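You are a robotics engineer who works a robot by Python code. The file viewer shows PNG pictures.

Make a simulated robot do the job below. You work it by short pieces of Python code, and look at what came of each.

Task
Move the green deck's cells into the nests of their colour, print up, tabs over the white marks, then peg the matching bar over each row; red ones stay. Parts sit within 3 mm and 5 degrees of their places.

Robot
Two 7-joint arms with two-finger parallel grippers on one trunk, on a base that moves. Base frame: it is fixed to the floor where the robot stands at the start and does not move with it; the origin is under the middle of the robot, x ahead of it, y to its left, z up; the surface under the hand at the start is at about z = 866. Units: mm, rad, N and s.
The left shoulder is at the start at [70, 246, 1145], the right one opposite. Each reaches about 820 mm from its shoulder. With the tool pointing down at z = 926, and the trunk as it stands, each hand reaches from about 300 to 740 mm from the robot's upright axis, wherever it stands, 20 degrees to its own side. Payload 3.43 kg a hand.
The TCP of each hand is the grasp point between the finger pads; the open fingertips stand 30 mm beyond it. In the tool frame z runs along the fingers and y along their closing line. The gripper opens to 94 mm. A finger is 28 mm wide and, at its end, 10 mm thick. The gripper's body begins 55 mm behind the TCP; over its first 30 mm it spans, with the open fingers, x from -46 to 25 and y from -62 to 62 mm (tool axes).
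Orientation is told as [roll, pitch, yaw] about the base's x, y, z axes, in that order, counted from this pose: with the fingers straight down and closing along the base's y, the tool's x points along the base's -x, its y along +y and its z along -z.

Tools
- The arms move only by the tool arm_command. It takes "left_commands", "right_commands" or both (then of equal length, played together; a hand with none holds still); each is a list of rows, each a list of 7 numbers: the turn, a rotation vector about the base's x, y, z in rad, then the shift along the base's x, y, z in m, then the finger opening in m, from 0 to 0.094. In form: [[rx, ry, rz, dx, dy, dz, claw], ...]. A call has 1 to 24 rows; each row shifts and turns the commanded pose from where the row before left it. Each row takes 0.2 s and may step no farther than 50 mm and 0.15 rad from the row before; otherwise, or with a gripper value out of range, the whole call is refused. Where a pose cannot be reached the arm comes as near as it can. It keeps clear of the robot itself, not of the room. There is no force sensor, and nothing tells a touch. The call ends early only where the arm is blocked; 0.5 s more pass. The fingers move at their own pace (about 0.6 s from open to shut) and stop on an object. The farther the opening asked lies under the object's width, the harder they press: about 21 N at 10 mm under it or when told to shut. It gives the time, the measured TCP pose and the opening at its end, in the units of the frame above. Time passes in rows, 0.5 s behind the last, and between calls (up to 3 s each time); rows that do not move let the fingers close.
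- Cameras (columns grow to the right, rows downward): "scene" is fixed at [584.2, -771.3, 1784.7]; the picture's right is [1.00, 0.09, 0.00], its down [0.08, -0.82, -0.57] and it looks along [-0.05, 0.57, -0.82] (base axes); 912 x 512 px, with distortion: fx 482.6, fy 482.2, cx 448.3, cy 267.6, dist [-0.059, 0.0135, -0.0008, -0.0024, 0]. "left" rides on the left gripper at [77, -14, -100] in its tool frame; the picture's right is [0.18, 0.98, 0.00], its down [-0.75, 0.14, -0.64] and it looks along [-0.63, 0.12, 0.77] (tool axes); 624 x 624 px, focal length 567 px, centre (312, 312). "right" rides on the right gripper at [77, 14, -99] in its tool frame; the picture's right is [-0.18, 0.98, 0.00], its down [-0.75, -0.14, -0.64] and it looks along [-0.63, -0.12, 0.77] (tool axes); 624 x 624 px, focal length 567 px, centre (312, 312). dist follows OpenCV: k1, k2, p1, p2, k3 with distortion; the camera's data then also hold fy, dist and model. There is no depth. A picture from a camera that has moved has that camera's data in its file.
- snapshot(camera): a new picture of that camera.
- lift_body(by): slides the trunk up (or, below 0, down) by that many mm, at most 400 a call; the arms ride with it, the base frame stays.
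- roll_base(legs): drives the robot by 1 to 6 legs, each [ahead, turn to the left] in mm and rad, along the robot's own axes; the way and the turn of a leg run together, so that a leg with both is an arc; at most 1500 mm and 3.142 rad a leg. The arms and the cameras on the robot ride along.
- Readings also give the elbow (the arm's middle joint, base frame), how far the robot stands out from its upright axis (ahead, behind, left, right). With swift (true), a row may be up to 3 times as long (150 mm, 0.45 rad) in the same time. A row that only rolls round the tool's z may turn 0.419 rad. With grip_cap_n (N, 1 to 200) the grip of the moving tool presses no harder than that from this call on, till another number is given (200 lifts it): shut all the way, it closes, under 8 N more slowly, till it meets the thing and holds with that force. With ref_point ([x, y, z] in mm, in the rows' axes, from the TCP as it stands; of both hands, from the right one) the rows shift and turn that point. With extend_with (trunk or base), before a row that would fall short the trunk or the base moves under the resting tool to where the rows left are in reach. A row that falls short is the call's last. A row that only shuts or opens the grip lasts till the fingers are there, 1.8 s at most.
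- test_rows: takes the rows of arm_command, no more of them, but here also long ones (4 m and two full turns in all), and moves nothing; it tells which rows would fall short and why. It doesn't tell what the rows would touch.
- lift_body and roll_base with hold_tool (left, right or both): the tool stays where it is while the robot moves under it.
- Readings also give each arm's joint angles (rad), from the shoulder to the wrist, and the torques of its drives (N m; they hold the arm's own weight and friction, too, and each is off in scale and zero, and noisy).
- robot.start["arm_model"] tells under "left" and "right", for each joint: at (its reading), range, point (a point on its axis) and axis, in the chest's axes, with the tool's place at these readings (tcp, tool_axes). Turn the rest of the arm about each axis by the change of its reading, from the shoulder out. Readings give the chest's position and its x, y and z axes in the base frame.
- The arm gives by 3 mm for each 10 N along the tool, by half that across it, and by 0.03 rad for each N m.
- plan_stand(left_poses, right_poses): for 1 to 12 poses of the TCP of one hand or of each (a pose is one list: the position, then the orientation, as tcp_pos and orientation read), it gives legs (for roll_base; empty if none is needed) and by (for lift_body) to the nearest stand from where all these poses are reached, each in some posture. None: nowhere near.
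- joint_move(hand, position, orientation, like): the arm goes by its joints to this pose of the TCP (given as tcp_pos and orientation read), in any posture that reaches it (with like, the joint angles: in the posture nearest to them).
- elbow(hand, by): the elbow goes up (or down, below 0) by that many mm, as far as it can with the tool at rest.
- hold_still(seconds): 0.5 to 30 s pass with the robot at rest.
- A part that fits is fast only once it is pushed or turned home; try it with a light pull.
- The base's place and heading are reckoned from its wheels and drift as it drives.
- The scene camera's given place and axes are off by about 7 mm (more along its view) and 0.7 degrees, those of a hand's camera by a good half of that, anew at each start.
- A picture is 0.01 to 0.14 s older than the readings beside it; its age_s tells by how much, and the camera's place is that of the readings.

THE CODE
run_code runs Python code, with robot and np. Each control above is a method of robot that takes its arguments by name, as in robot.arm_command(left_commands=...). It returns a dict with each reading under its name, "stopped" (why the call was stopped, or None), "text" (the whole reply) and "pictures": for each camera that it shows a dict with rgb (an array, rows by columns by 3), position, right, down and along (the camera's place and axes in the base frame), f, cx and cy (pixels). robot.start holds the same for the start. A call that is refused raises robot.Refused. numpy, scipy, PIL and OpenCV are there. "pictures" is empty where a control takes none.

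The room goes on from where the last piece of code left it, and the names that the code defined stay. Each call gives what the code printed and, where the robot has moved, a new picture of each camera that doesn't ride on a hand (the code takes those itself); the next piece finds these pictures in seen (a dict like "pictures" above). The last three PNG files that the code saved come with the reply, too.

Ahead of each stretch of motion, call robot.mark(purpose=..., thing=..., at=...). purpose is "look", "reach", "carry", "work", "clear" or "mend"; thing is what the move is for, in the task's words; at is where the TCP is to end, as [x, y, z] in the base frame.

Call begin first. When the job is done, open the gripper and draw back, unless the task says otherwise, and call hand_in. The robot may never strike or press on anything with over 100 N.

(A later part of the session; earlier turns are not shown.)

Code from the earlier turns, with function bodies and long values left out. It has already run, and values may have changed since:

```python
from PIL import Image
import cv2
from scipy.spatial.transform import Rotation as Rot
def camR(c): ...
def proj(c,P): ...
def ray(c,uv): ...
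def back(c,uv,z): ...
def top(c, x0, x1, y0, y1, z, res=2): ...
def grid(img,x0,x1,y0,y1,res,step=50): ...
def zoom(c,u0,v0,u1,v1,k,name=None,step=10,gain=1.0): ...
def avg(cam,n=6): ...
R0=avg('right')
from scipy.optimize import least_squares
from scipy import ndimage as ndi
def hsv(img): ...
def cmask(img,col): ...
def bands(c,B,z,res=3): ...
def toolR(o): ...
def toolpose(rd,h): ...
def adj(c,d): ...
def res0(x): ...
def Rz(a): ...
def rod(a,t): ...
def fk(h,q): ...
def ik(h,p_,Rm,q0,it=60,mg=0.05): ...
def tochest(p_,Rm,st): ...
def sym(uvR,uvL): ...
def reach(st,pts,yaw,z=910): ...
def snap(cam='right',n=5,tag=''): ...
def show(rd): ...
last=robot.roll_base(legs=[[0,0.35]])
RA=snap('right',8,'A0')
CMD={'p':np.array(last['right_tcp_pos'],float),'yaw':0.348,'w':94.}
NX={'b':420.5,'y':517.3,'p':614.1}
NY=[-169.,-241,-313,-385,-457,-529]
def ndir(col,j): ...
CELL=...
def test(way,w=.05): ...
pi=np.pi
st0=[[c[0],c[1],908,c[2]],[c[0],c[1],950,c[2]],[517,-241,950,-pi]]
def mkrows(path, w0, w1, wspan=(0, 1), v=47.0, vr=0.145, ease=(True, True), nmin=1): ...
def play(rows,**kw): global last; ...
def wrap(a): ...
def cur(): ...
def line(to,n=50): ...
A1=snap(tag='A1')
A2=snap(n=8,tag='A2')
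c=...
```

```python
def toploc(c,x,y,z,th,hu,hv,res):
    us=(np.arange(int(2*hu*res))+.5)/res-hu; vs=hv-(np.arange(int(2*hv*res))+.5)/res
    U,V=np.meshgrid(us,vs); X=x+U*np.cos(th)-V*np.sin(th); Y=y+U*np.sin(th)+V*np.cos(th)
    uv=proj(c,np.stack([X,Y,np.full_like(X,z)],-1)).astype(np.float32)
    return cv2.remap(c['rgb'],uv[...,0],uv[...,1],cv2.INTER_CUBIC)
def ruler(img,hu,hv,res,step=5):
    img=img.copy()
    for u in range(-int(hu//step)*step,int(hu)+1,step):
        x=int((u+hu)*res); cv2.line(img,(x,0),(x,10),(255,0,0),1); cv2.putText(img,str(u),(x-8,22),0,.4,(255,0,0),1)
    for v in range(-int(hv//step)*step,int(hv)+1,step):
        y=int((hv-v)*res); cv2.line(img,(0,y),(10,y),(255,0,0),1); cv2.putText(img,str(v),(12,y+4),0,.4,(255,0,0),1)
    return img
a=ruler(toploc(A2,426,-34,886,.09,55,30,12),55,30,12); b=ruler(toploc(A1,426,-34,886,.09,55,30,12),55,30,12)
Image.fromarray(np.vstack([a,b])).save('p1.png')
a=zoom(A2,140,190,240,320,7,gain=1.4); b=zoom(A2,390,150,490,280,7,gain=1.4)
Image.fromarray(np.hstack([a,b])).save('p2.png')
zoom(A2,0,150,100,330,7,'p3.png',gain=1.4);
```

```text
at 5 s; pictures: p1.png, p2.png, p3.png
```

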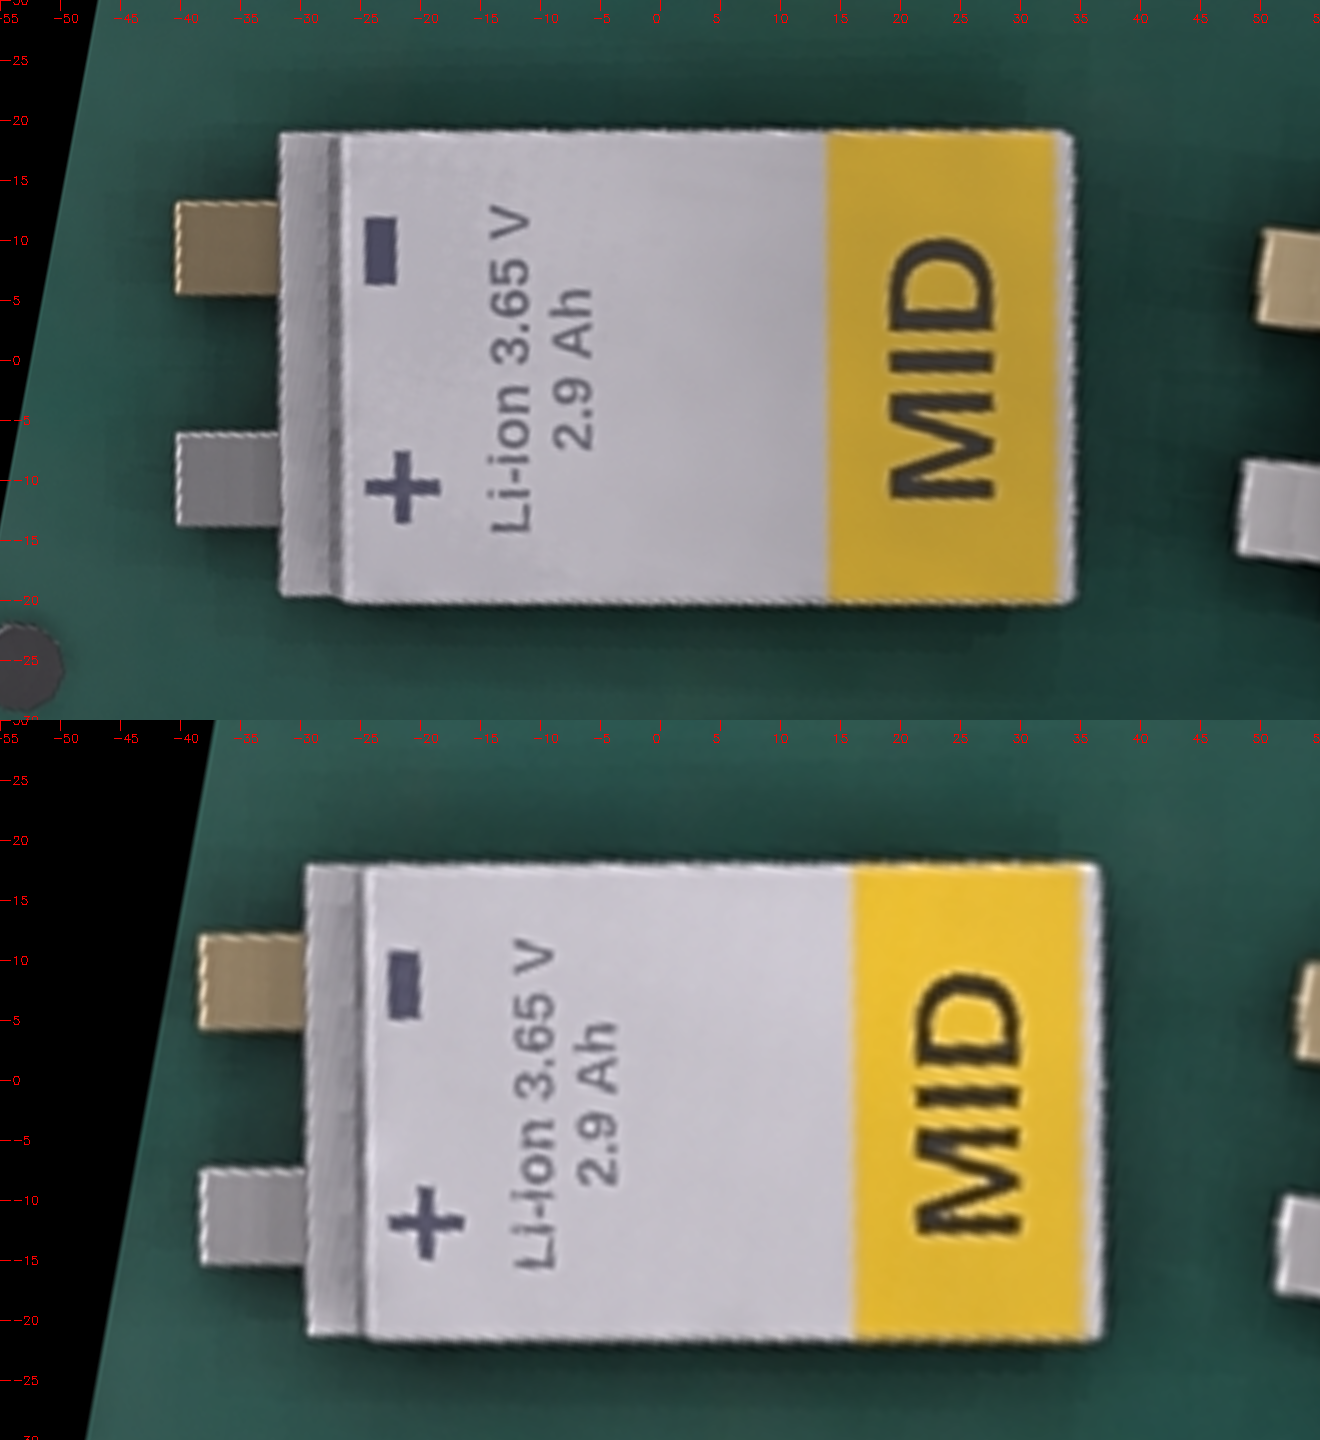

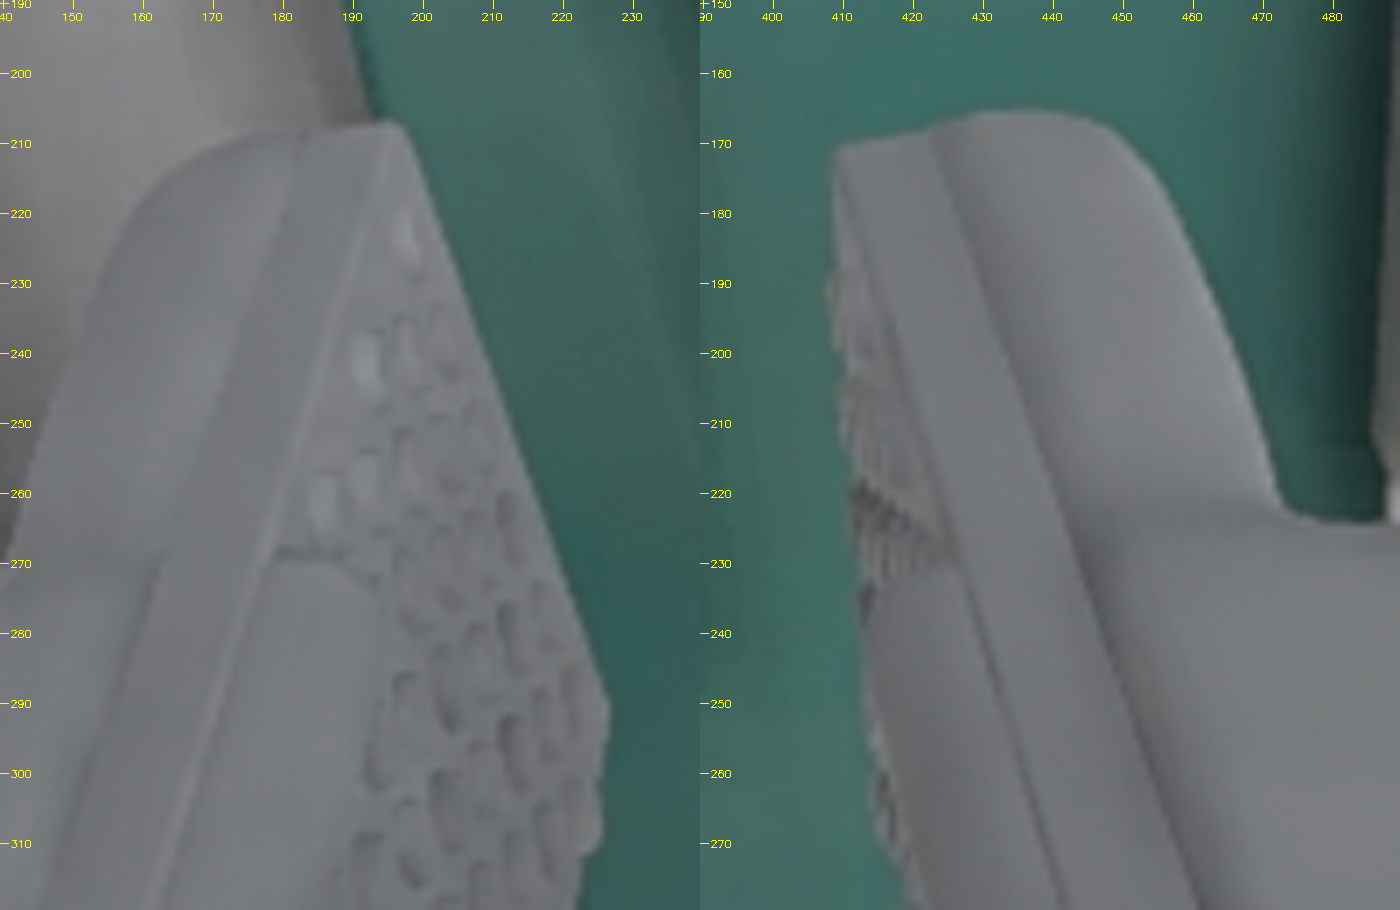

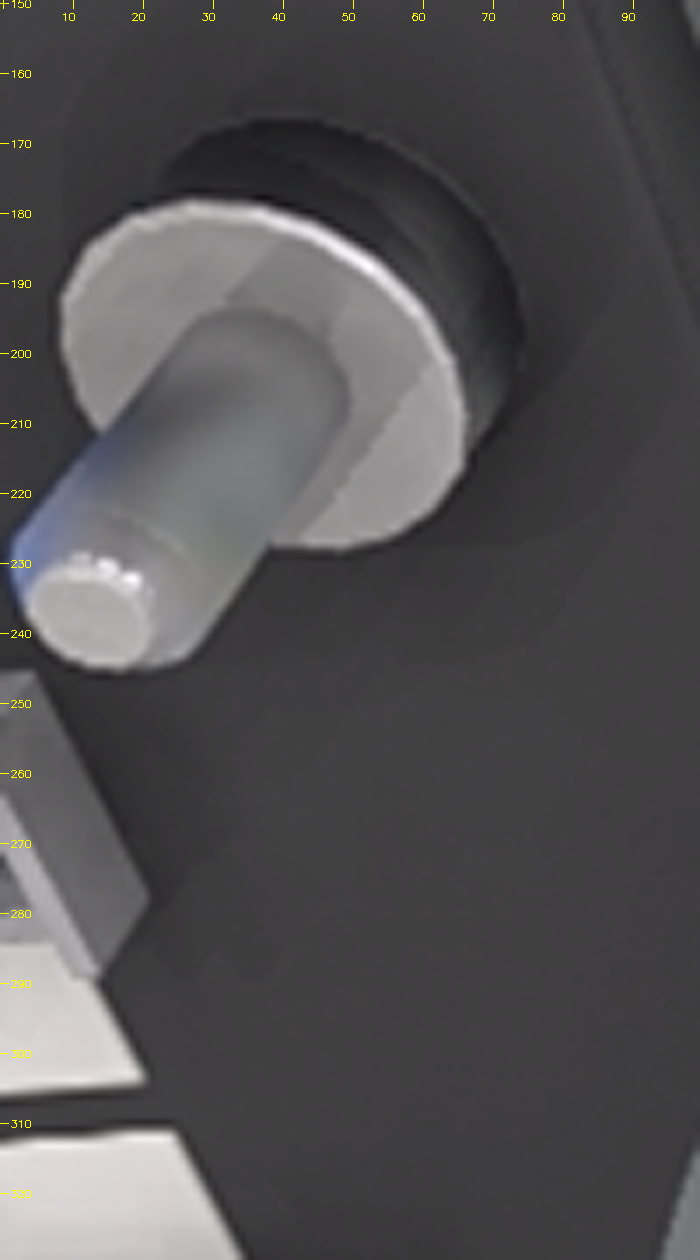

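```python
# cell frame: u from tabs toward band, origin = middle of the top face
FEAT=np.array([[-25.4,-10.05],[-27.2,9.6],[10.,-19.6],[10.,19.6],[29.1,-19.6],[29.1,19.6]])
def cellpts(q,F=None):
    F=FEAT if F is None else F
    x,y,z,th=q; return np.c_[x+F[:,0]*np.cos(th)-F[:,1]*np.sin(th),y+F[:,0]*np.sin(th)+F[:,1]*np.cos(th),np.full(len(F),z)]
def samp(c,q,U,V,img=None):
    x,y,z,th=q; X=x+U*np.cos(th)-V*np.sin(th); Y=y+U*np.sin(th)+V*np.cos(th)
    uv=proj(c,np.stack([X,Y,np.full_like(X,z)],-1)).astype(np.float32)
    im=c['rgb'].astype(np.float32) if img is None else img
    o=cv2.remap(im,uv[...,0],uv[...,1],cv2.INTER_LINEAR,borderValue=np.nan if im.ndim==2 else (np.nan,)*3)
    return o
def chroma(a,col):
    r_,g,b=a[...,0],a[...,1],a[...,2]
    return {'y':r_-b,'b':b-(r_+g)/2-np.maximum(g-r_,0)*0,'p':(r_+b)/2-g,'r':r_-g}[col]
def edge1(prof,ts,sgn,sig):
    if np.isnan(prof).any(): return None
    g=ndi.gaussian_filter1d(prof,sig,order=1,mode='nearest')*sgn
    i=int(np.argmax(g))
    if i<2 or i>len(g)-3: return None
    w=np.clip(g-g[i]*.4,0,None); lab,_=ndi.label(w>0); w=w*(lab==lab[i])
    return (w*ts).sum()/w.sum(), g[i]*sig*2.5
def meas_cell(c,q,col,rng=3.):
    out={}
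    P=cellpts(q); uv=proj(c,P)
    if ((P-c['position'])@c['along']).min()<20: return out
    mmpp=np.linalg.norm(P[0]-c['position'])/c['f']; st=.1; sig=max(2,.6*mmpp/st)
    img=c['rgb'].astype(np.float32)
    ts=np.arange(-rng,rng+1e-6,st)
    def fitline(kind,pos,others,sgn):
        pts=[]
        for o in others:
            T,O=np.meshgrid(pos+ts,o+np.linspace(-1,1,5))
            a=samp(c,q,T,O,img) if kind=='u' else samp(c,q,O,T,img)
            e=edge1(chroma(a,col).mean(0),ts,sgn,sig)
            if e and e[1]>18: pts.append((o,pos+e[0]))
        if len(pts)<.7*len(others): return None
        pts=np.array(pts); k=np.polyfit(pts[:,0],pts[:,1],1); r_=np.abs(np.polyval(k,pts[:,0])-pts[:,1])
        if r_.max()>max(.35,.5*mmpp):
            g=r_<np.sort(r_)[int(.75*len(r_))]+1e-9; k=np.polyfit(pts[g,0],pts[g,1],1)
            if np.abs(np.polyval(k,pts[g,0])-pts[g,1]).max()>max(.3,.4*mmpp): return None
        return k
    vs=np.linspace(-16,16,11); us=np.linspace(13,26,7)
    li=fitline('u',10,vs,1); lo=fitline('u',29.1,vs,-1); s0=fitline('v',-19.6,us,1); s1=fitline('v',19.6,us,-1)
    for i,(a,b) in zip((2,3,4,5),((li,s0),(li,s1),(lo,s0),(lo,s1))):
        if a is None or b is None or abs(a[0])>.1 or abs(b[0])>.1: continue
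        u,v=np.linalg.solve([[1,-a[0]],[-b[0],1]],[a[1],b[1]])
        out[i]=proj(c,cellpts(q,np.array([[u,v]])))[0]
    for i,(hu,hv,A0) in enumerate(((4.3,4.6,16.),(2.6,4.6,15.))):
        ce=FEAT[i].copy(); ok=True
        for it in range(4):
            U,V=np.meshgrid(ce[0]+np.arange(-hu,hu+.01,.2),ce[1]+np.arange(-hv,hv+.01,.2))
            a=samp(c,q,U,V,img).mean(-1)
            if np.isnan(a).any(): ok=False;break
            bg=np.percentile(a,80); w=np.clip((bg-a)/bg-.12,0,None)
            if w.sum()<1e-3: ok=False;break
            ce=np.array([(w*U).sum(),(w*V).sum()])/w.sum()
        if ok:
            A=(w>w.max()*.4).sum()*.04
            if bg>120 and w.max()>.15 and 9<A<30 and np.abs(ce-FEAT[i]).max()<rng: out[i]=proj(c,cellpts(q,ce[None]))[0]
    return out
def fit_cell(c,q,col,it=3,rng=3.,freez=False):
    q=np.array(q,float)
    for k in range(it):
        m=meas_cell(c,q,col,rng if k==0 else 2.)
        if len(m)<3: return None,m,None
        ids=list(m); uv=np.array([m[i] for i in ids])
        fz=freez and k>0
        f=lambda x:np.r_[(proj(c,cellpts(x)[ids])-uv).ravel(),(x[2]-q[2])*(1e-3 if fz else 100)]
        o=least_squares(f,q); q=o.x
    return q,m,np.sqrt(2*o.cost/len(ids))
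def coarse(c,q,col,span=14):
    # shift so that the band's centre matches
    U,V=np.meshgrid(np.arange(10-span,29+span,.5),np.arange(-20-span,20+span,.5))
    a=np.nan_to_num(samp(c,q,U,V)).astype(np.uint8); m=cmask(a,col).astype(np.uint8)
    m=cv2.morphologyEx(m,cv2.MORPH_CLOSE,np.ones((9,9),np.uint8))
    cs,_=cv2.findContours(m,cv2.RETR_EXTERNAL,cv2.CHAIN_APPROX_NONE)
    if not cs: return None
    k=cv2.convexHull(max(cs,key=cv2.contourArea)); M=cv2.moments(k)
    if M['m00']*.25<600: return None
    u=U[0,0]+.5*M['m10']/M['m00']-19.55; v=V[0,0]+.5*M['m01']/M['m00']
    return np.r_[cellpts(q,np.array([[u,v]]))[0],q[3]]
CQ={k:np.array([v[0]+2*(-v[3]),v[1],886.,v[2]+(pi if v[3]>0 else 0)]) for k,v in CELL.items()}
VIEWS=[R0,RA,A1,A2]
def detect(c,c2=None,names=None):
    c['cells']={}
    for k in (names or CQ):
        cc=c2 or c
        q=coarse(cc,CQ[k],k[0].lower())
        if q is None: continue
        q,m,e=fit_cell(cc,q,k[0].lower())
        if q is not None and e<1.5: c['cells'][k]=m; print('   ',k,np.round(q[:2],1),'%.3f'%q[3],sorted(m),'%.2f'%e)
for c in VIEWS:
    print(c.get('tag')); detect(c)
```

```text
None
    Y4 [416.2  40.2] 3.195 [0, 1, 2, 3, 4, 5] 0.24
    Y6 [430.1 -37.9] 0.091 [0, 1, 2, 3, 4, 5] 0.33
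    P5 [522.4 -35.9] 0.001 [0, 1, 2, 3, 4, 5] 0.35
    P6 [615.8 -34.3] -0.000 [1, 2, 3, 4, 5] 0.28
A0
    B4 [625.3 172. ] -0.043 [0, 1, 2, 3, 4, 5] 0.28
    B5 [438.9 107.2] -0.019 [0, 1, 2, 3, 4, 5] 0.37
    P3 [521.2 135. ] 3.151 [0, 1, 2, 3, 4, 5] 0.34
    P4 [630.6  96. ] -0.159 [0, 1, 2, 3, 4, 5] 0.32
    Y4 [419.8  41.9] 3.192 [0, 1, 2, 3, 4, 5] 0.41
    Y5 [533.6  37.6] -0.038 [0, 1, 2, 3, 4, 5] 0.44
    B6 [621.4  30.4] 2.990 [1, 2, 3, 4, 5] 0.35
    Y6 [433.7 -36.7] 0.090 [0, 1, 2, 3, 4, 5] 0.48
    P5 [526.7 -34.8] -0.002 [0, 1, 2, 3, 4, 5] 0.50
    P6 [621.  -33.4] -0.002 [1, 2, 3, 4, 5] 0.43
A1
    Y4 [418.4  42.9] 3.192 [0, 1, 2, 3] 0.33
    Y6 [432.2 -35.3] 0.091 [0, 1, 2, 3, 4, 5] 0.40
    P5 [524.7 -33.3] -0.001 [0, 1, 2, 3, 4, 5] 0.48
    P6 [618.5 -31.9] -0.001 [0, 1, 2, 3, 4, 5] 0.50
A2
    Y6 [430.  -34.2] 0.091 [0, 1, 2, 3, 4, 5] 0.18
at 5 s; pictures: none, as the robot has not moved
```

```python
MN=camR({'right':[-0.1837,0.983,0],'down':[-0.7527,-0.1407,-0.6432],'along':[-0.6322,-0.1182,0.7657]}); PN=np.array([77.2,14.4,-99.5])
def tool_of(c):
    # tool pose as the picture's camera data imply, averaged with the TCP reading of the move before it
    Rm=camR(c).T@MN; t=c['position']-Rm@PN
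    t2,R2=toolpose(c['rd'],'right')
    dr=Rot.from_matrix(R2@Rm.T).as_rotvec()
    if np.linalg.norm(t2-t)<3 and np.linalg.norm(dr)<.006:
        return t+(t2-t)*.35,Rot.from_rotvec(dr*.35).as_matrix()@Rm
    return t,Rm
def mkcam(c,he,t,Rm):
    M=MN@rod_v(he[3:6]).T@Rm.T; c2=dict(c); c2['position']=t+Rm@(PN+he[:3]); c2['right'],c2['down'],c2['along']=M; return c2
def rod_v(v):
    n=np.linalg.norm(v); return np.eye(3) if n<1e-12 else rod(np.array(v)/n,n)
def pj(pos,M,P):
    Q=(P-pos)@M.T; return 567.2*Q[:,:2]/Q[:,2:]+312
FING=[(51.5,1,-1,(196.3,207.5)),(51.5,-1,-1,(226.3,292)),(51.5,1,1,(409.3,171)),(94.1,1,-1,(115.3,222)),(94.1,-1,-1,(154.3,304)),(94.1,1,1,(499.6,156.3)),(94.1,-1,1,(496.3,255))]
for c in VIEWS: c['T']=tool_of(c); c['stand']='A'
R0['stand']='0'
def BA(views,verbose=True):
    names=sorted({k for c in views for k in c['cells']}); nv=len(views); n0=6+3+12+3+3
    x0=np.r_[np.zeros(6),[13.5,0,30],FEAT.ravel(),[886,886,886],np.zeros(3),np.zeros(6*nv),np.array([CQ[k] for k in names]).ravel()]
    def res(x):
        he=x[:6]; fg=x[6:9]; F=x[9:21].reshape(6,2); zc=dict(zip('byp',x[21:24])); bs=x[24:27]
        dv=x[n0:n0+6*nv].reshape(nv,6); Q=dict(zip(names,x[n0+6*nv:].reshape(-1,4)))
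        Mh=MN@rod_v(he[3:]).T; r=[he[:3]/4,he[3:]/.007,(F-FEAT).ravel()/.5,(F.mean(0)-FEAT.mean(0))/.01,[(F[2,0]-F[3,0])/.02,(F[4,0]-F[5,0])/.02,(fg[1])/.5,(fg[2]-30)/.1],bs/[3,3,.006]]
        for w,sx,sy,uv in FING: r.append((pj(PN+he[:3],Mh,np.array([[sx*fg[0],sy*(w/2+fg[1]),fg[2]]]))[0]-uv)/.7)
        for c,d in zip(views,dv):
            t,Rm=c['T']; t=t+d[:3]; Rm=rod_v(d[3:])@Rm
            if c['stand']=='0': t=Rz(bs[2])@t+[bs[0],bs[1],0]; Rm=Rz(bs[2])@Rm
            r+= [d[:3]/.6,d[3:]/.0012]
            pos=t+Rm@(PN+he[:3]); M=Mh@Rm.T
            for k,m in c['cells'].items():
                ids=list(m); r.append((pj(pos,M,cellpts(Q[k],F)[ids])-np.array([m[i] for i in ids])).ravel()/.25)
        r.append([(Q[k][2]-zc[k[0].lower()])/.15 for k in names])
        return np.concatenate(r)
    o=least_squares(res,x0,x_scale='jac',loss='soft_l1'); x=o.x
    sd=np.sqrt(np.diag(np.linalg.pinv(o.jac.T@o.jac)))
    np.set_printoptions(suppress=True,linewidth=160)
    print('cost',o.cost,len(o.fun)); print('he',np.round(x[:6],4),np.round(sd[:6],4)); print('finger',x[6:9]); print('F',np.round(x[9:21],2)); print('z',x[21:24],sd[21:24],'base',x[24:27])
    print(np.round(x[n0:n0+6*nv].reshape(nv,6),4))
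    return x[:6],x[9:21].reshape(6,2),dict(zip(names,x[n0+6*nv:].reshape(-1,4))),x[n0:n0+6*nv].reshape(nv,6),x[21:24]
HE,F_,Q_,DV,ZC=BA(VIEWS)
for k in Q_: print(k,np.round(Q_[k],3))
```

```text
cost 22.178086931129734 293
he [ 0.8839 -0.5038  3.7001 -0.0065  0.004  -0.0047] [0.6306 0.405  0.9061 0.0022 0.0022 0.0027]
finger [13.80911263  0.73998218 29.99826647]
F [-25.69 -10.14 -27.49   9.77  10.14 -19.89  10.14  19.82  29.25 -19.87  29.25  19.86]
z [879.90591536 880.35559912 880.60771777] [1.77575729 1.42424784 1.51919981] base [ 1.33115811  0.33144177 -0.00016527]
[[ 0.0488  0.0132  0.1271  0.     -0.0004 -0.    ]
 [-0.4199  0.3292 -0.6636  0.0006  0.0005 -0.0003]
 [-0.0682 -0.0264 -0.0252 -0.0003  0.0002  0.0005]
 [ 0.4561 -0.31    0.4234 -0.0002  0.     -0.0001]]
B4 [621.217 175.553 879.9    -0.039]
B5 [435.175 109.903 879.913  -0.015]
B6 [617.562  33.671 879.904   2.994]
P3 [517.065 137.888 880.602   3.155]
P4 [626.016  99.147 880.6    -0.155]
P5 [522.817 -31.998 880.621   0.004]
P6 [616.374 -30.134 880.608   0.003]
Y4 [416.2    44.263 880.344   3.197]
Y5 [529.724  40.432 880.359  -0.034]
Y6 [430.321 -34.421 880.364   0.096]
at 5 s; pictures: none, as the robot has not moved
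```

```python
FEAT=F_.copy(); CQ.update(Q_)
def vcam(c,d=None):
    t,Rm=c['T']
    if d is not None: t=t+d[:3]; Rm=rod_v(d[3:])@Rm
    if c.get('stand')=='0': t=t+[1.33,.33,0]
    return mkcam(c,HE,t,Rm)
VC=[vcam(c,d) for c,d in zip(VIEWS,DV)]
def strip(x,y,z,h=12,res=12,cams=None,gain=1.6):
    return np.hstack([ruler(np.clip(255*(toploc(c,x,y,z,0,h,h,res)/255.)**(1/gain),0,255).astype(np.uint8),h,h,res) for c in (cams or VC)])
Image.fromarray(np.vstack([strip(374,-68,873),strip(378,-120,873),strip(669,-66,873),strip(666,-118,873),strip(424,-123,902)])).save('p1.png')
zoom(A2,470,0,624,270,6,'p2.png',gain=1.4);
```

```text
at 5 s; pictures: p1.png, p2.png
```

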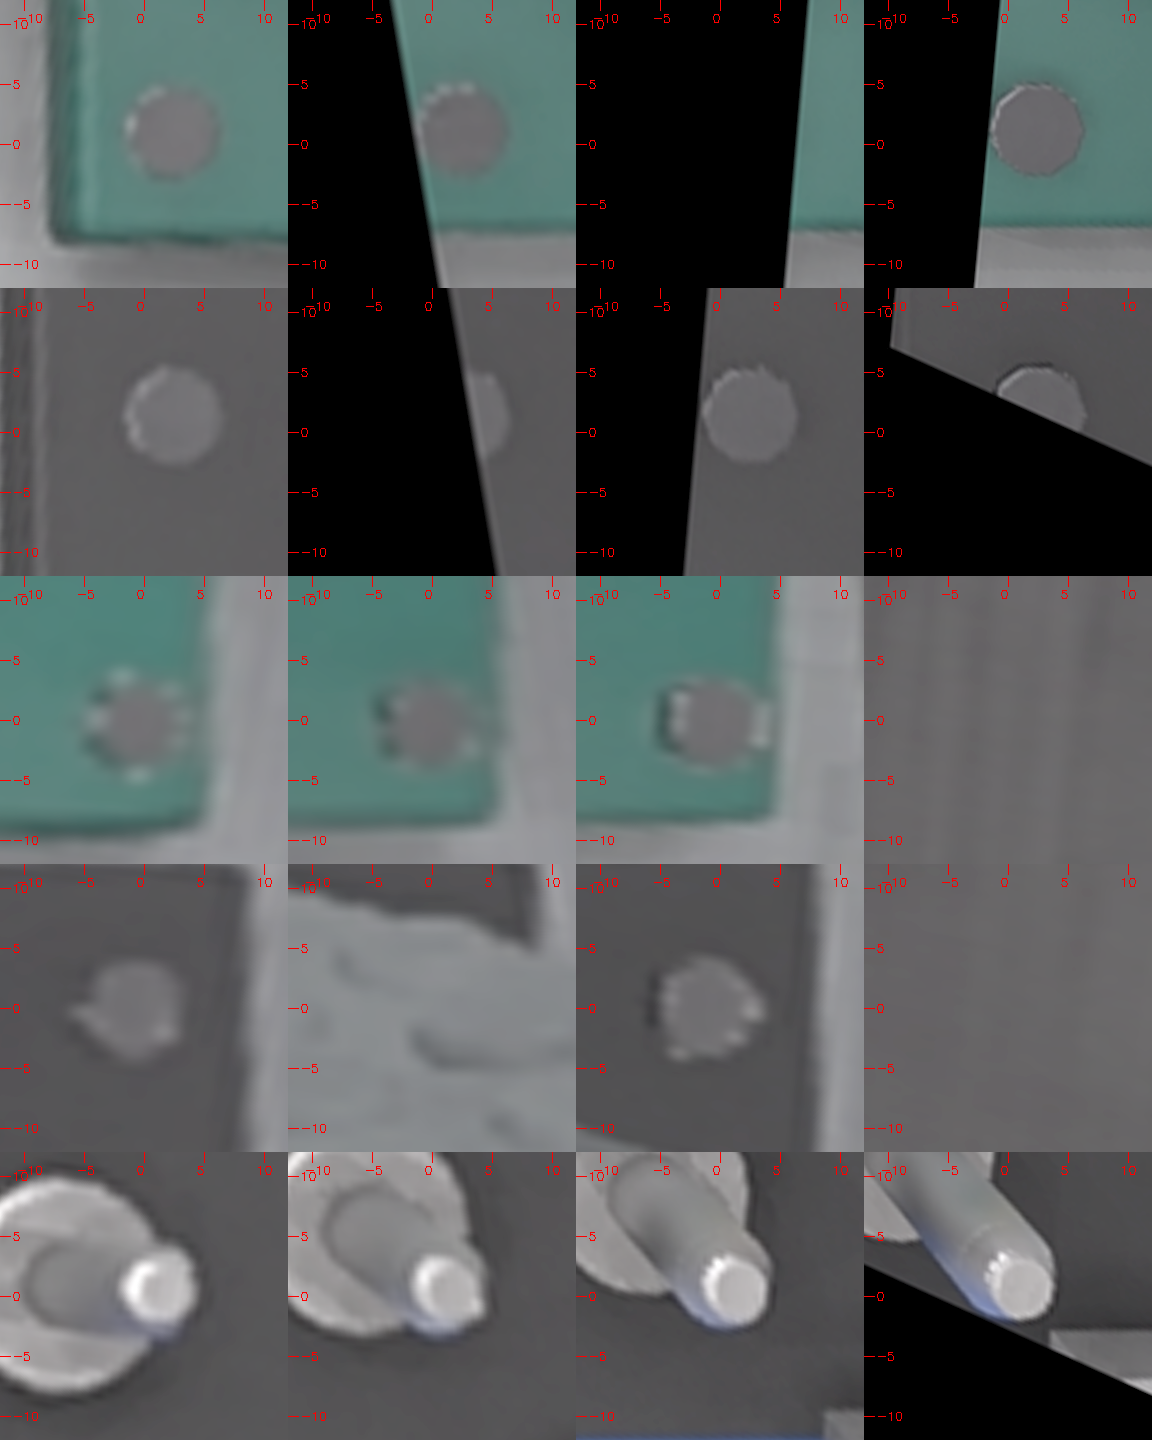

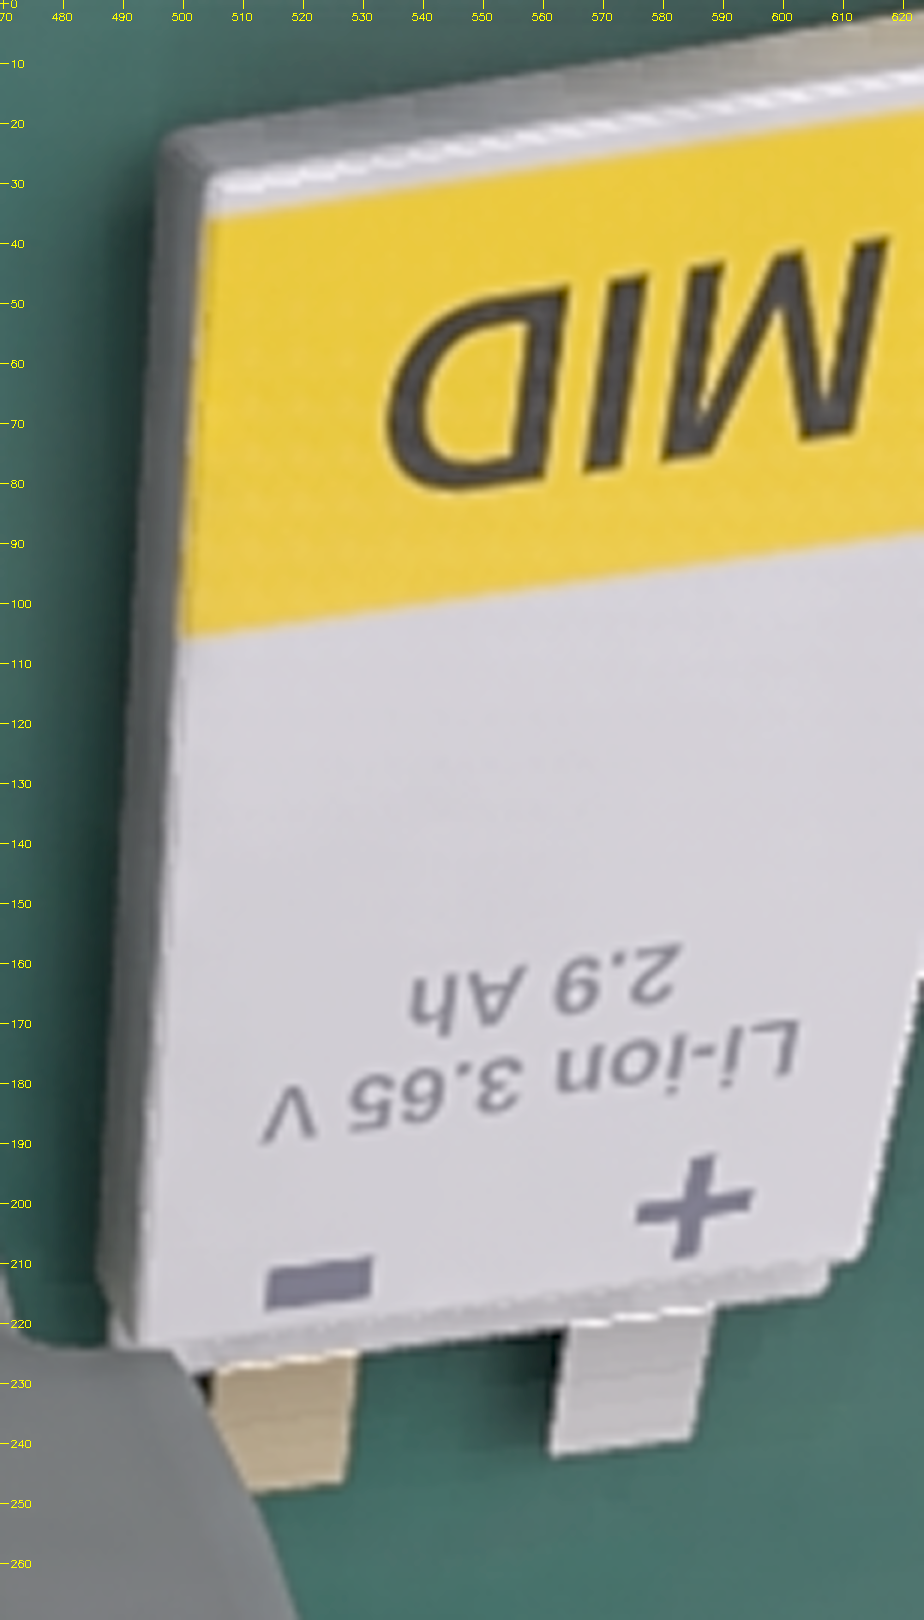

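```python
def yaw_of(Rm): return np.arctan2(-Rm[0,1],Rm[1,1])
UG=-2.0
def descend(d,dyaw,w0,w1,v=30.):
    # relative move: sideways part done in the first 60 %, then straight down
    s_=np.linspace(0,1,60); a=np.clip(s_/.6,0,1); a=a*a*(3-2*a)
    path=cur()+np.c_[a*d[0],a*d[1],s_*d[2],a*dyaw]
    return mkrows(path,w0,w1,(0,.5),v=v)
t,Rm=A2['T']; t=t+DV[3,:3]; Rm=rod_v(DV[3,3:])@Rm
q=CQ['Y6']; g=cellpts(q,np.array([[UG,0]]))[0]; g[2]=905.3
d=g-t; dy=q[3]-yaw_of(Rm); print(t,g,d,dy)
robot.mark(purpose='reach',thing='yellow cell',at=list(map(float,g)))
play(descend(d,dy,52,52))
G0=snap(tag='G0')
play([[0,0,0,0,0,0,.032]])
G1=snap(tag='G1')
Image.fromarray(np.hstack([G0['rgb'],G1['rgb']])).resize((1872,936),Image.LANCZOS).save('p1.png')
print(last['right_joint torques'])
```

```text
[421.76844913 -33.24360248 950.64065239] [428.32972778 -34.61151604 905.3       ] [  6.56127865  -1.36791355 -45.34065239] 0.004728281484282254
  t 6.6 n 3 cmd [429.6 -36.4 904.7] 0.095 err [-1.6 -1.5 -1.5] [0.003, 0.004] -0.004 w 51.5 q [ 2.13  0.87  0.82  2.23  1.31  1.33 -2.06] cz 1144.4
  t 7.1 n 1 cmd [429.6 -36.4 904.7] 0.095 err [-1.4 -1.6 -1.6] [0.002, 0.004] 0.004 w 39.4 q [ 2.13  0.87  0.82  2.23  1.31  1.32 -2.07] cz 1144.4
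[10.97, -4.39, 7.46, -1.65, 0.02, -0.02, -0.16]
at 7 s; pictures: scene, p1.png
```

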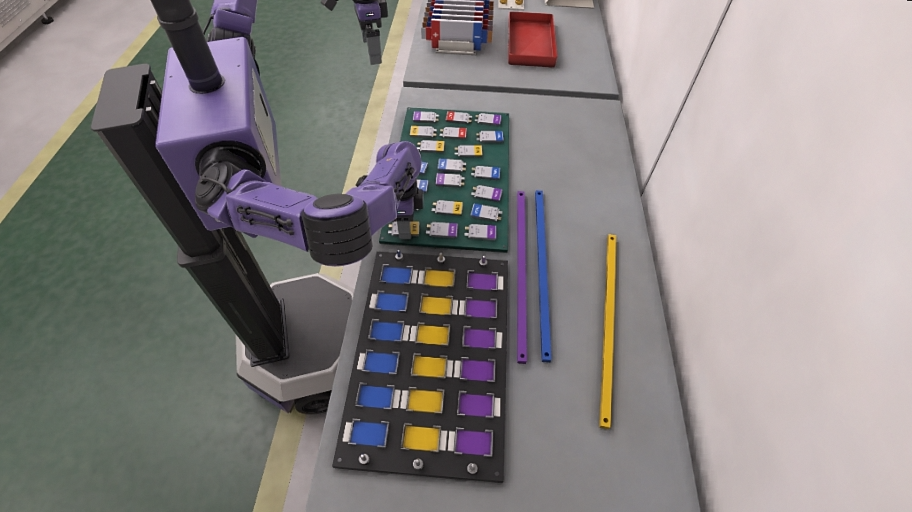

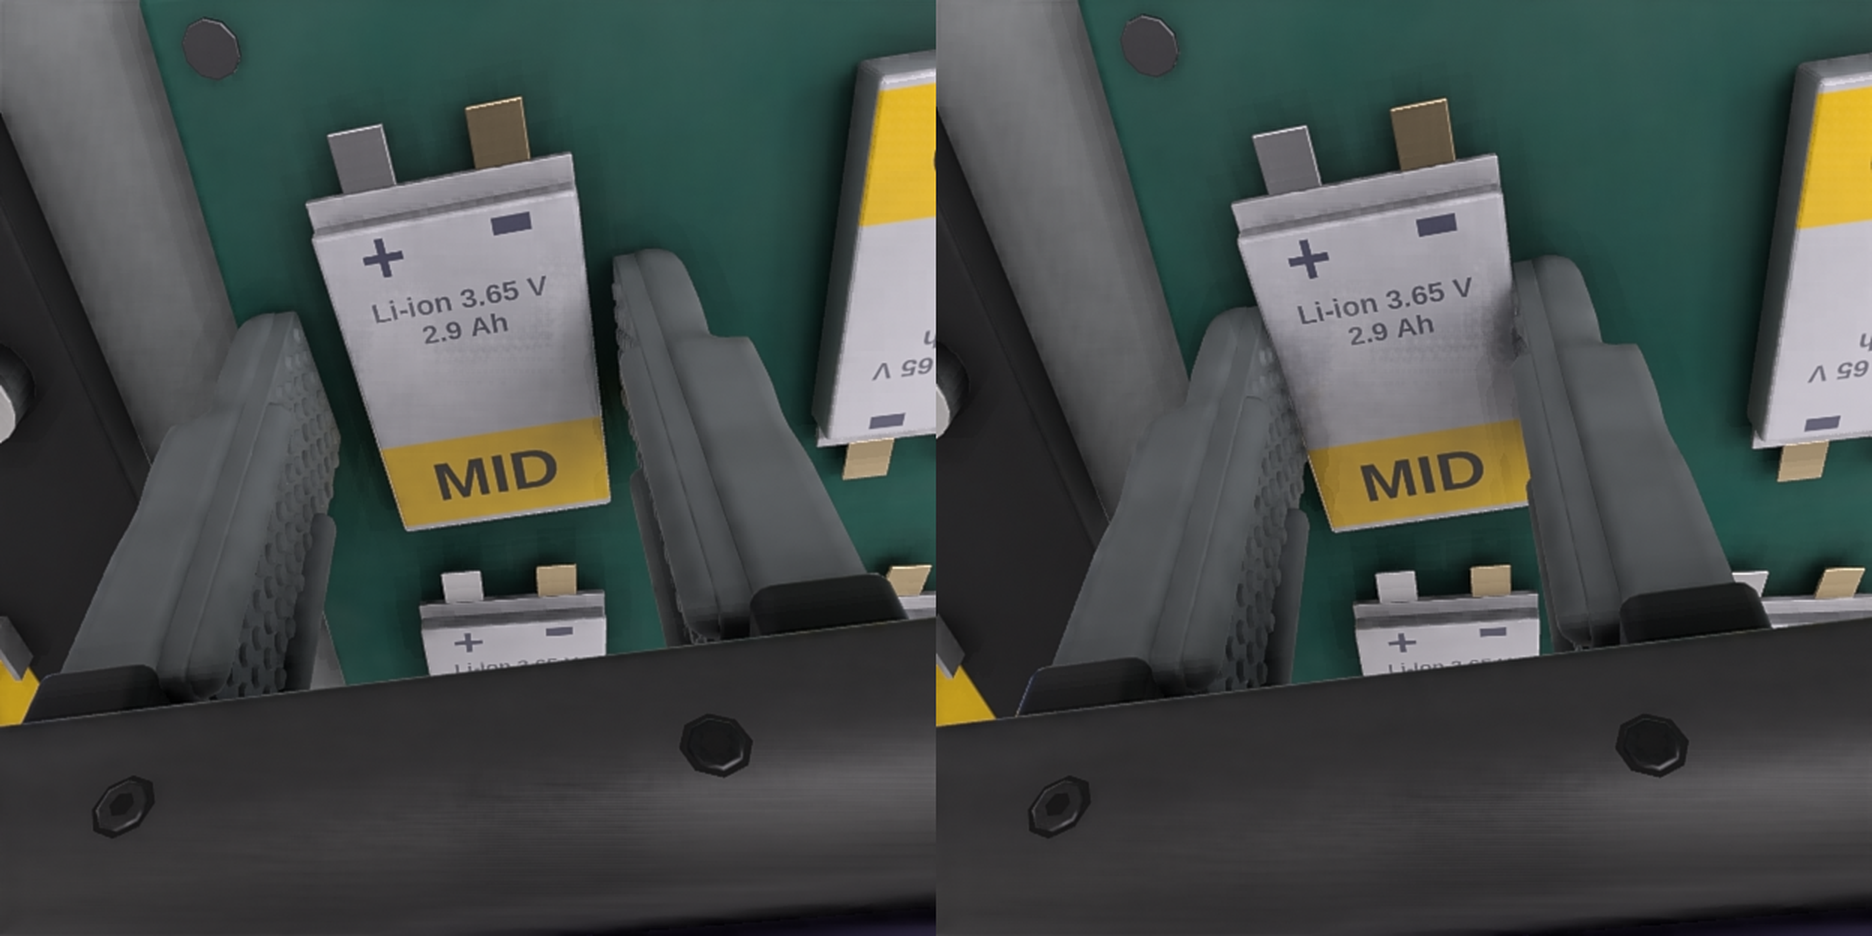

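```python
def vcam(c,d=None):
    if 'T' not in c: c['T']=tool_of(c)
    t,Rm=c['T']
    if d is not None: t=t+d[:3]; Rm=rod_v(d[3:])@Rm
    if c.get('stand')=='0': t=t+[1.33,.33,0]
    return mkcam(c,HE,t,Rm)
def rel(c,q):
    # cell's grasp centre relative to the TCP, in the hand's level frame (x ahead of the camera, y left), and its yaw to the hand
    t,Rm=c['T']; g=cellpts(q,np.array([[UG,0]]))[0]; yw=yaw_of(Rm); v=Rm.T@(g-t)
    return np.array([-v[0],v[1],-v[2]]),(q[3]-yw+pi/2)%pi-pi/2
for c in (A2,G0,G1):
    cc=vcam(c); q,m,e=fit_cell(cc,CQ['Y6'],'y',freez=True)
    print(c['tag'],np.round(c['T'][0],1),np.round(q,3),sorted(m),e,rel(c,q))
zoom(G1,180,170,420,370,5,'p1.png',gain=1.3);
```

```text
A2 [421.3 -32.9 950.2] [429.879 -34.09  879.921   0.096] [0, 1, 2, 3, 4, 5] 0.20202188705872764 (array([  6.55745964,  -2.12542538, -70.27845786]), np.float64(0.004847551459861821))
G0 [428.7 -37.  903.1] [430.821 -35.037 879.301   0.096] [0, 1, 2, 3, 4, 5] 0.4180145042578088 (array([  0.38376363,   1.69567817, -23.78947056]), np.float64(0.005002868614961464))
G1 [428.5 -36.6 902.7] [431.301 -36.628 878.117   0.095] [0, 1, 2, 3, 4, 5] 1.8252466785879233 (array([  0.85370845,  -0.33889255, -24.60139697]), np.float64(-0.003471883039521284))
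at 7 s; pictures: p1.png
```

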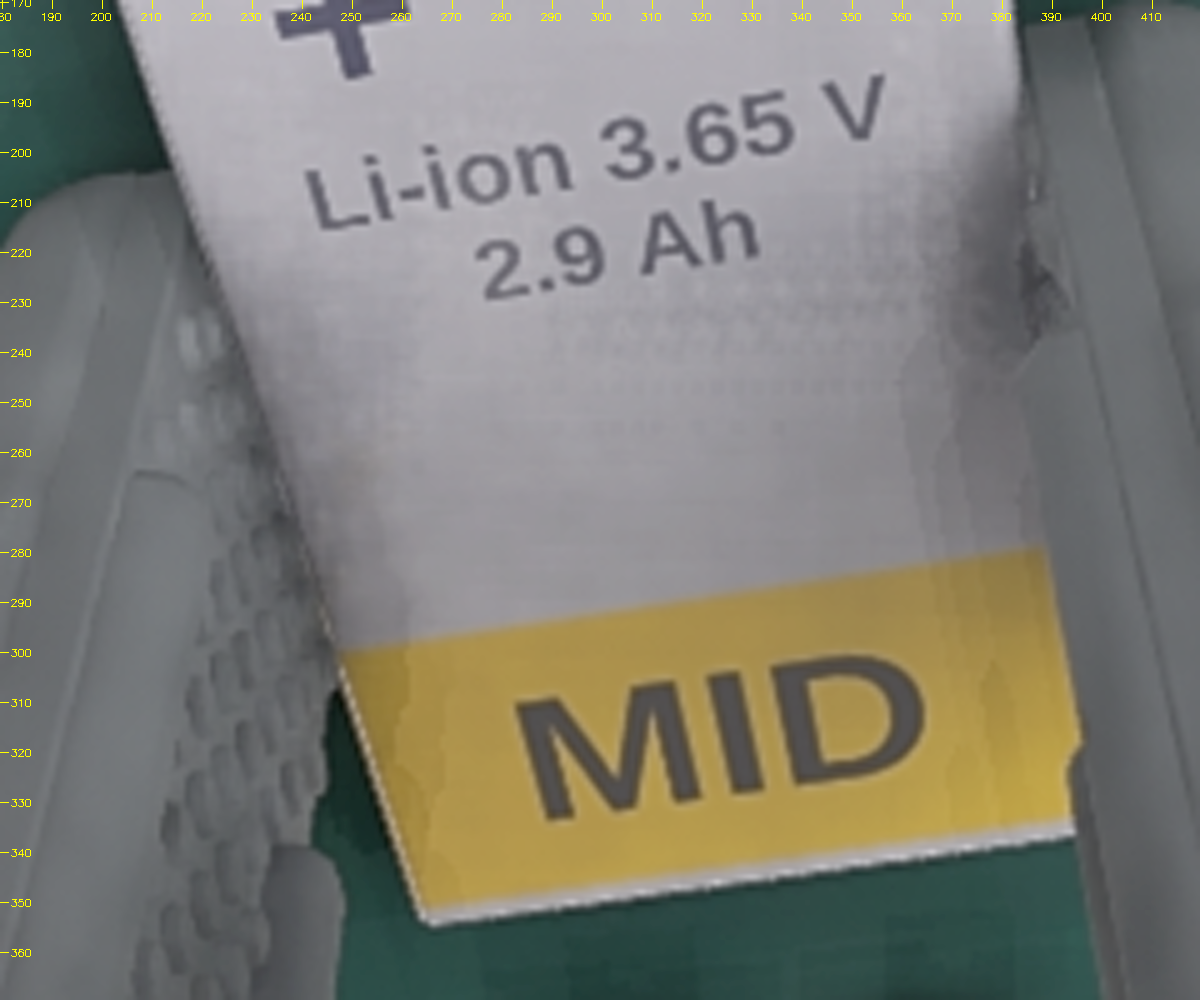

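```python
def gam(a,g=1.4): return np.clip(255*(a/255.)**(1/g),0,255).astype(np.uint8)
ims=[ruler(gam(toploc(c,x,y,873.5,0,55,30,8)),55,30,8) for c,x,y in ((VC[0],425,-168),(VC[0],521.5,-168),(VC[0],618,-168),(VC[0],425,-312),(VC[1],425,-168),(VC[1],521.5,-168),(VC[2],425,-168),(VC[2],521.5,-168))]
Image.fromarray(np.vstack([np.hstack(ims[i:i+2]) for i in range(0,8,2)])).save('p1.png')
```

```text
at 7 s; pictures: p1.png
```

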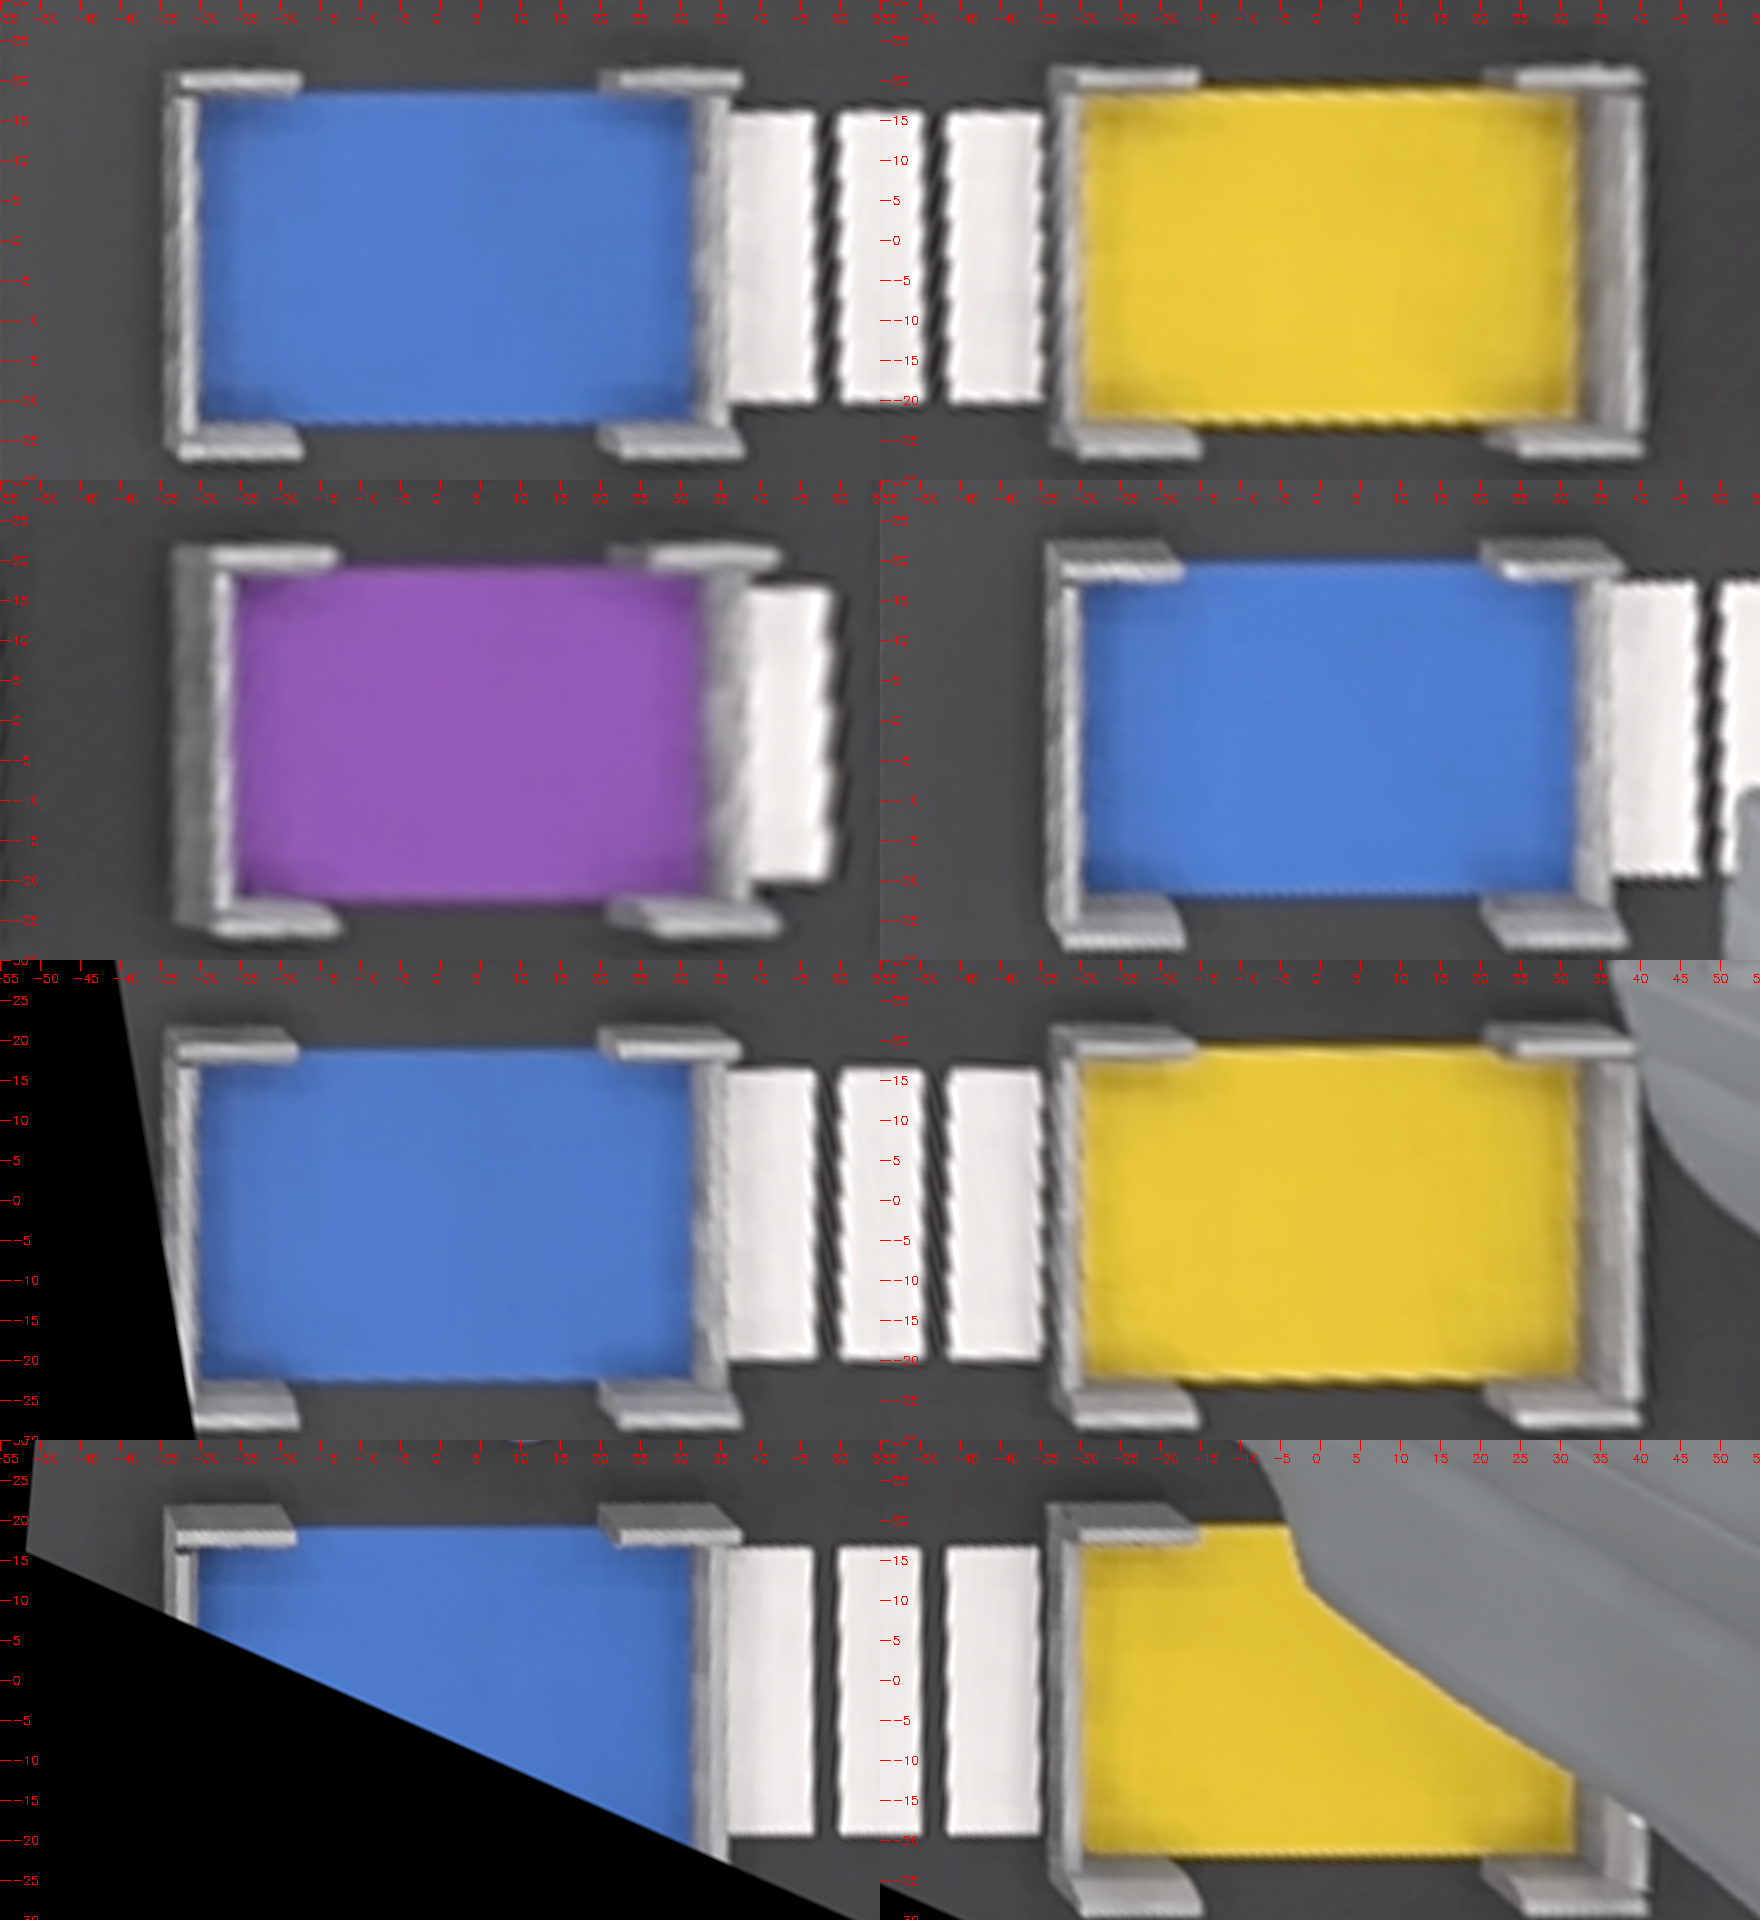

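```python
TC=mkcam(A2,HE,np.zeros(3),np.eye(3))   # the camera in the tool frame
def onx(uv,x):
    d=ray(TC,uv); t=(x-TC['position'][0])/d[:,0]; return TC['position']+d*t[:,None]
pp=[(409.3,171),(445,167),(455,175),(465,200),(472,222),(498,225),(512,255),(527,288),(550,335),(574,382)]
print(np.round(onx(pp,13.5)-[0,25.75,0],1))
print(np.round(onx(pp,11)-[0,25.75,0],1))
ims=[ruler(gam(toploc(c,x,y,z,0,14,14,12)),14,14,12) for z in (873.5,883,902) for c,x,y in ((VC[0],425.3,-122.5),(VC[1],425.3,-122.5),(VC[2],425.3,-122.5),(VC[3],425.3,-122.5),(VC[0],522,-122.5))]
Image.fromarray(np.vstack([np.hstack(ims[i:i+5]) for i in range(0,15,5)])).save('p1.png')
```

```text
[[ 13.5   0.9  30.9]
 [ 13.5   9.3  29.9]
 [ 13.5  10.7  25.2]
 [ 13.5  10.5  13.4]
 [ 13.5  10.    4.3]
 [ 13.5  14.5   1.8]
 [ 13.5  14.4  -8.8]
 [ 13.5  14.2 -18.8]
 [ 13.5  14.2 -30.8]
 [ 13.5  14.3 -40.7]]
[[ 11.    1.4  35.8]
 [ 11.   10.1  34.7]
 [ 11.   11.6  29.8]
 [ 11.   11.4  17.6]
 [ 11.   10.9   8.2]
 [ 11.   15.6   5.6]
 [ 11.   15.4  -5.4]
 [ 11.   15.2 -15.8]
 [ 11.   15.2 -28.2]
 [ 11.   15.3 -38.6]]
at 7 s; pictures: p1.png
```

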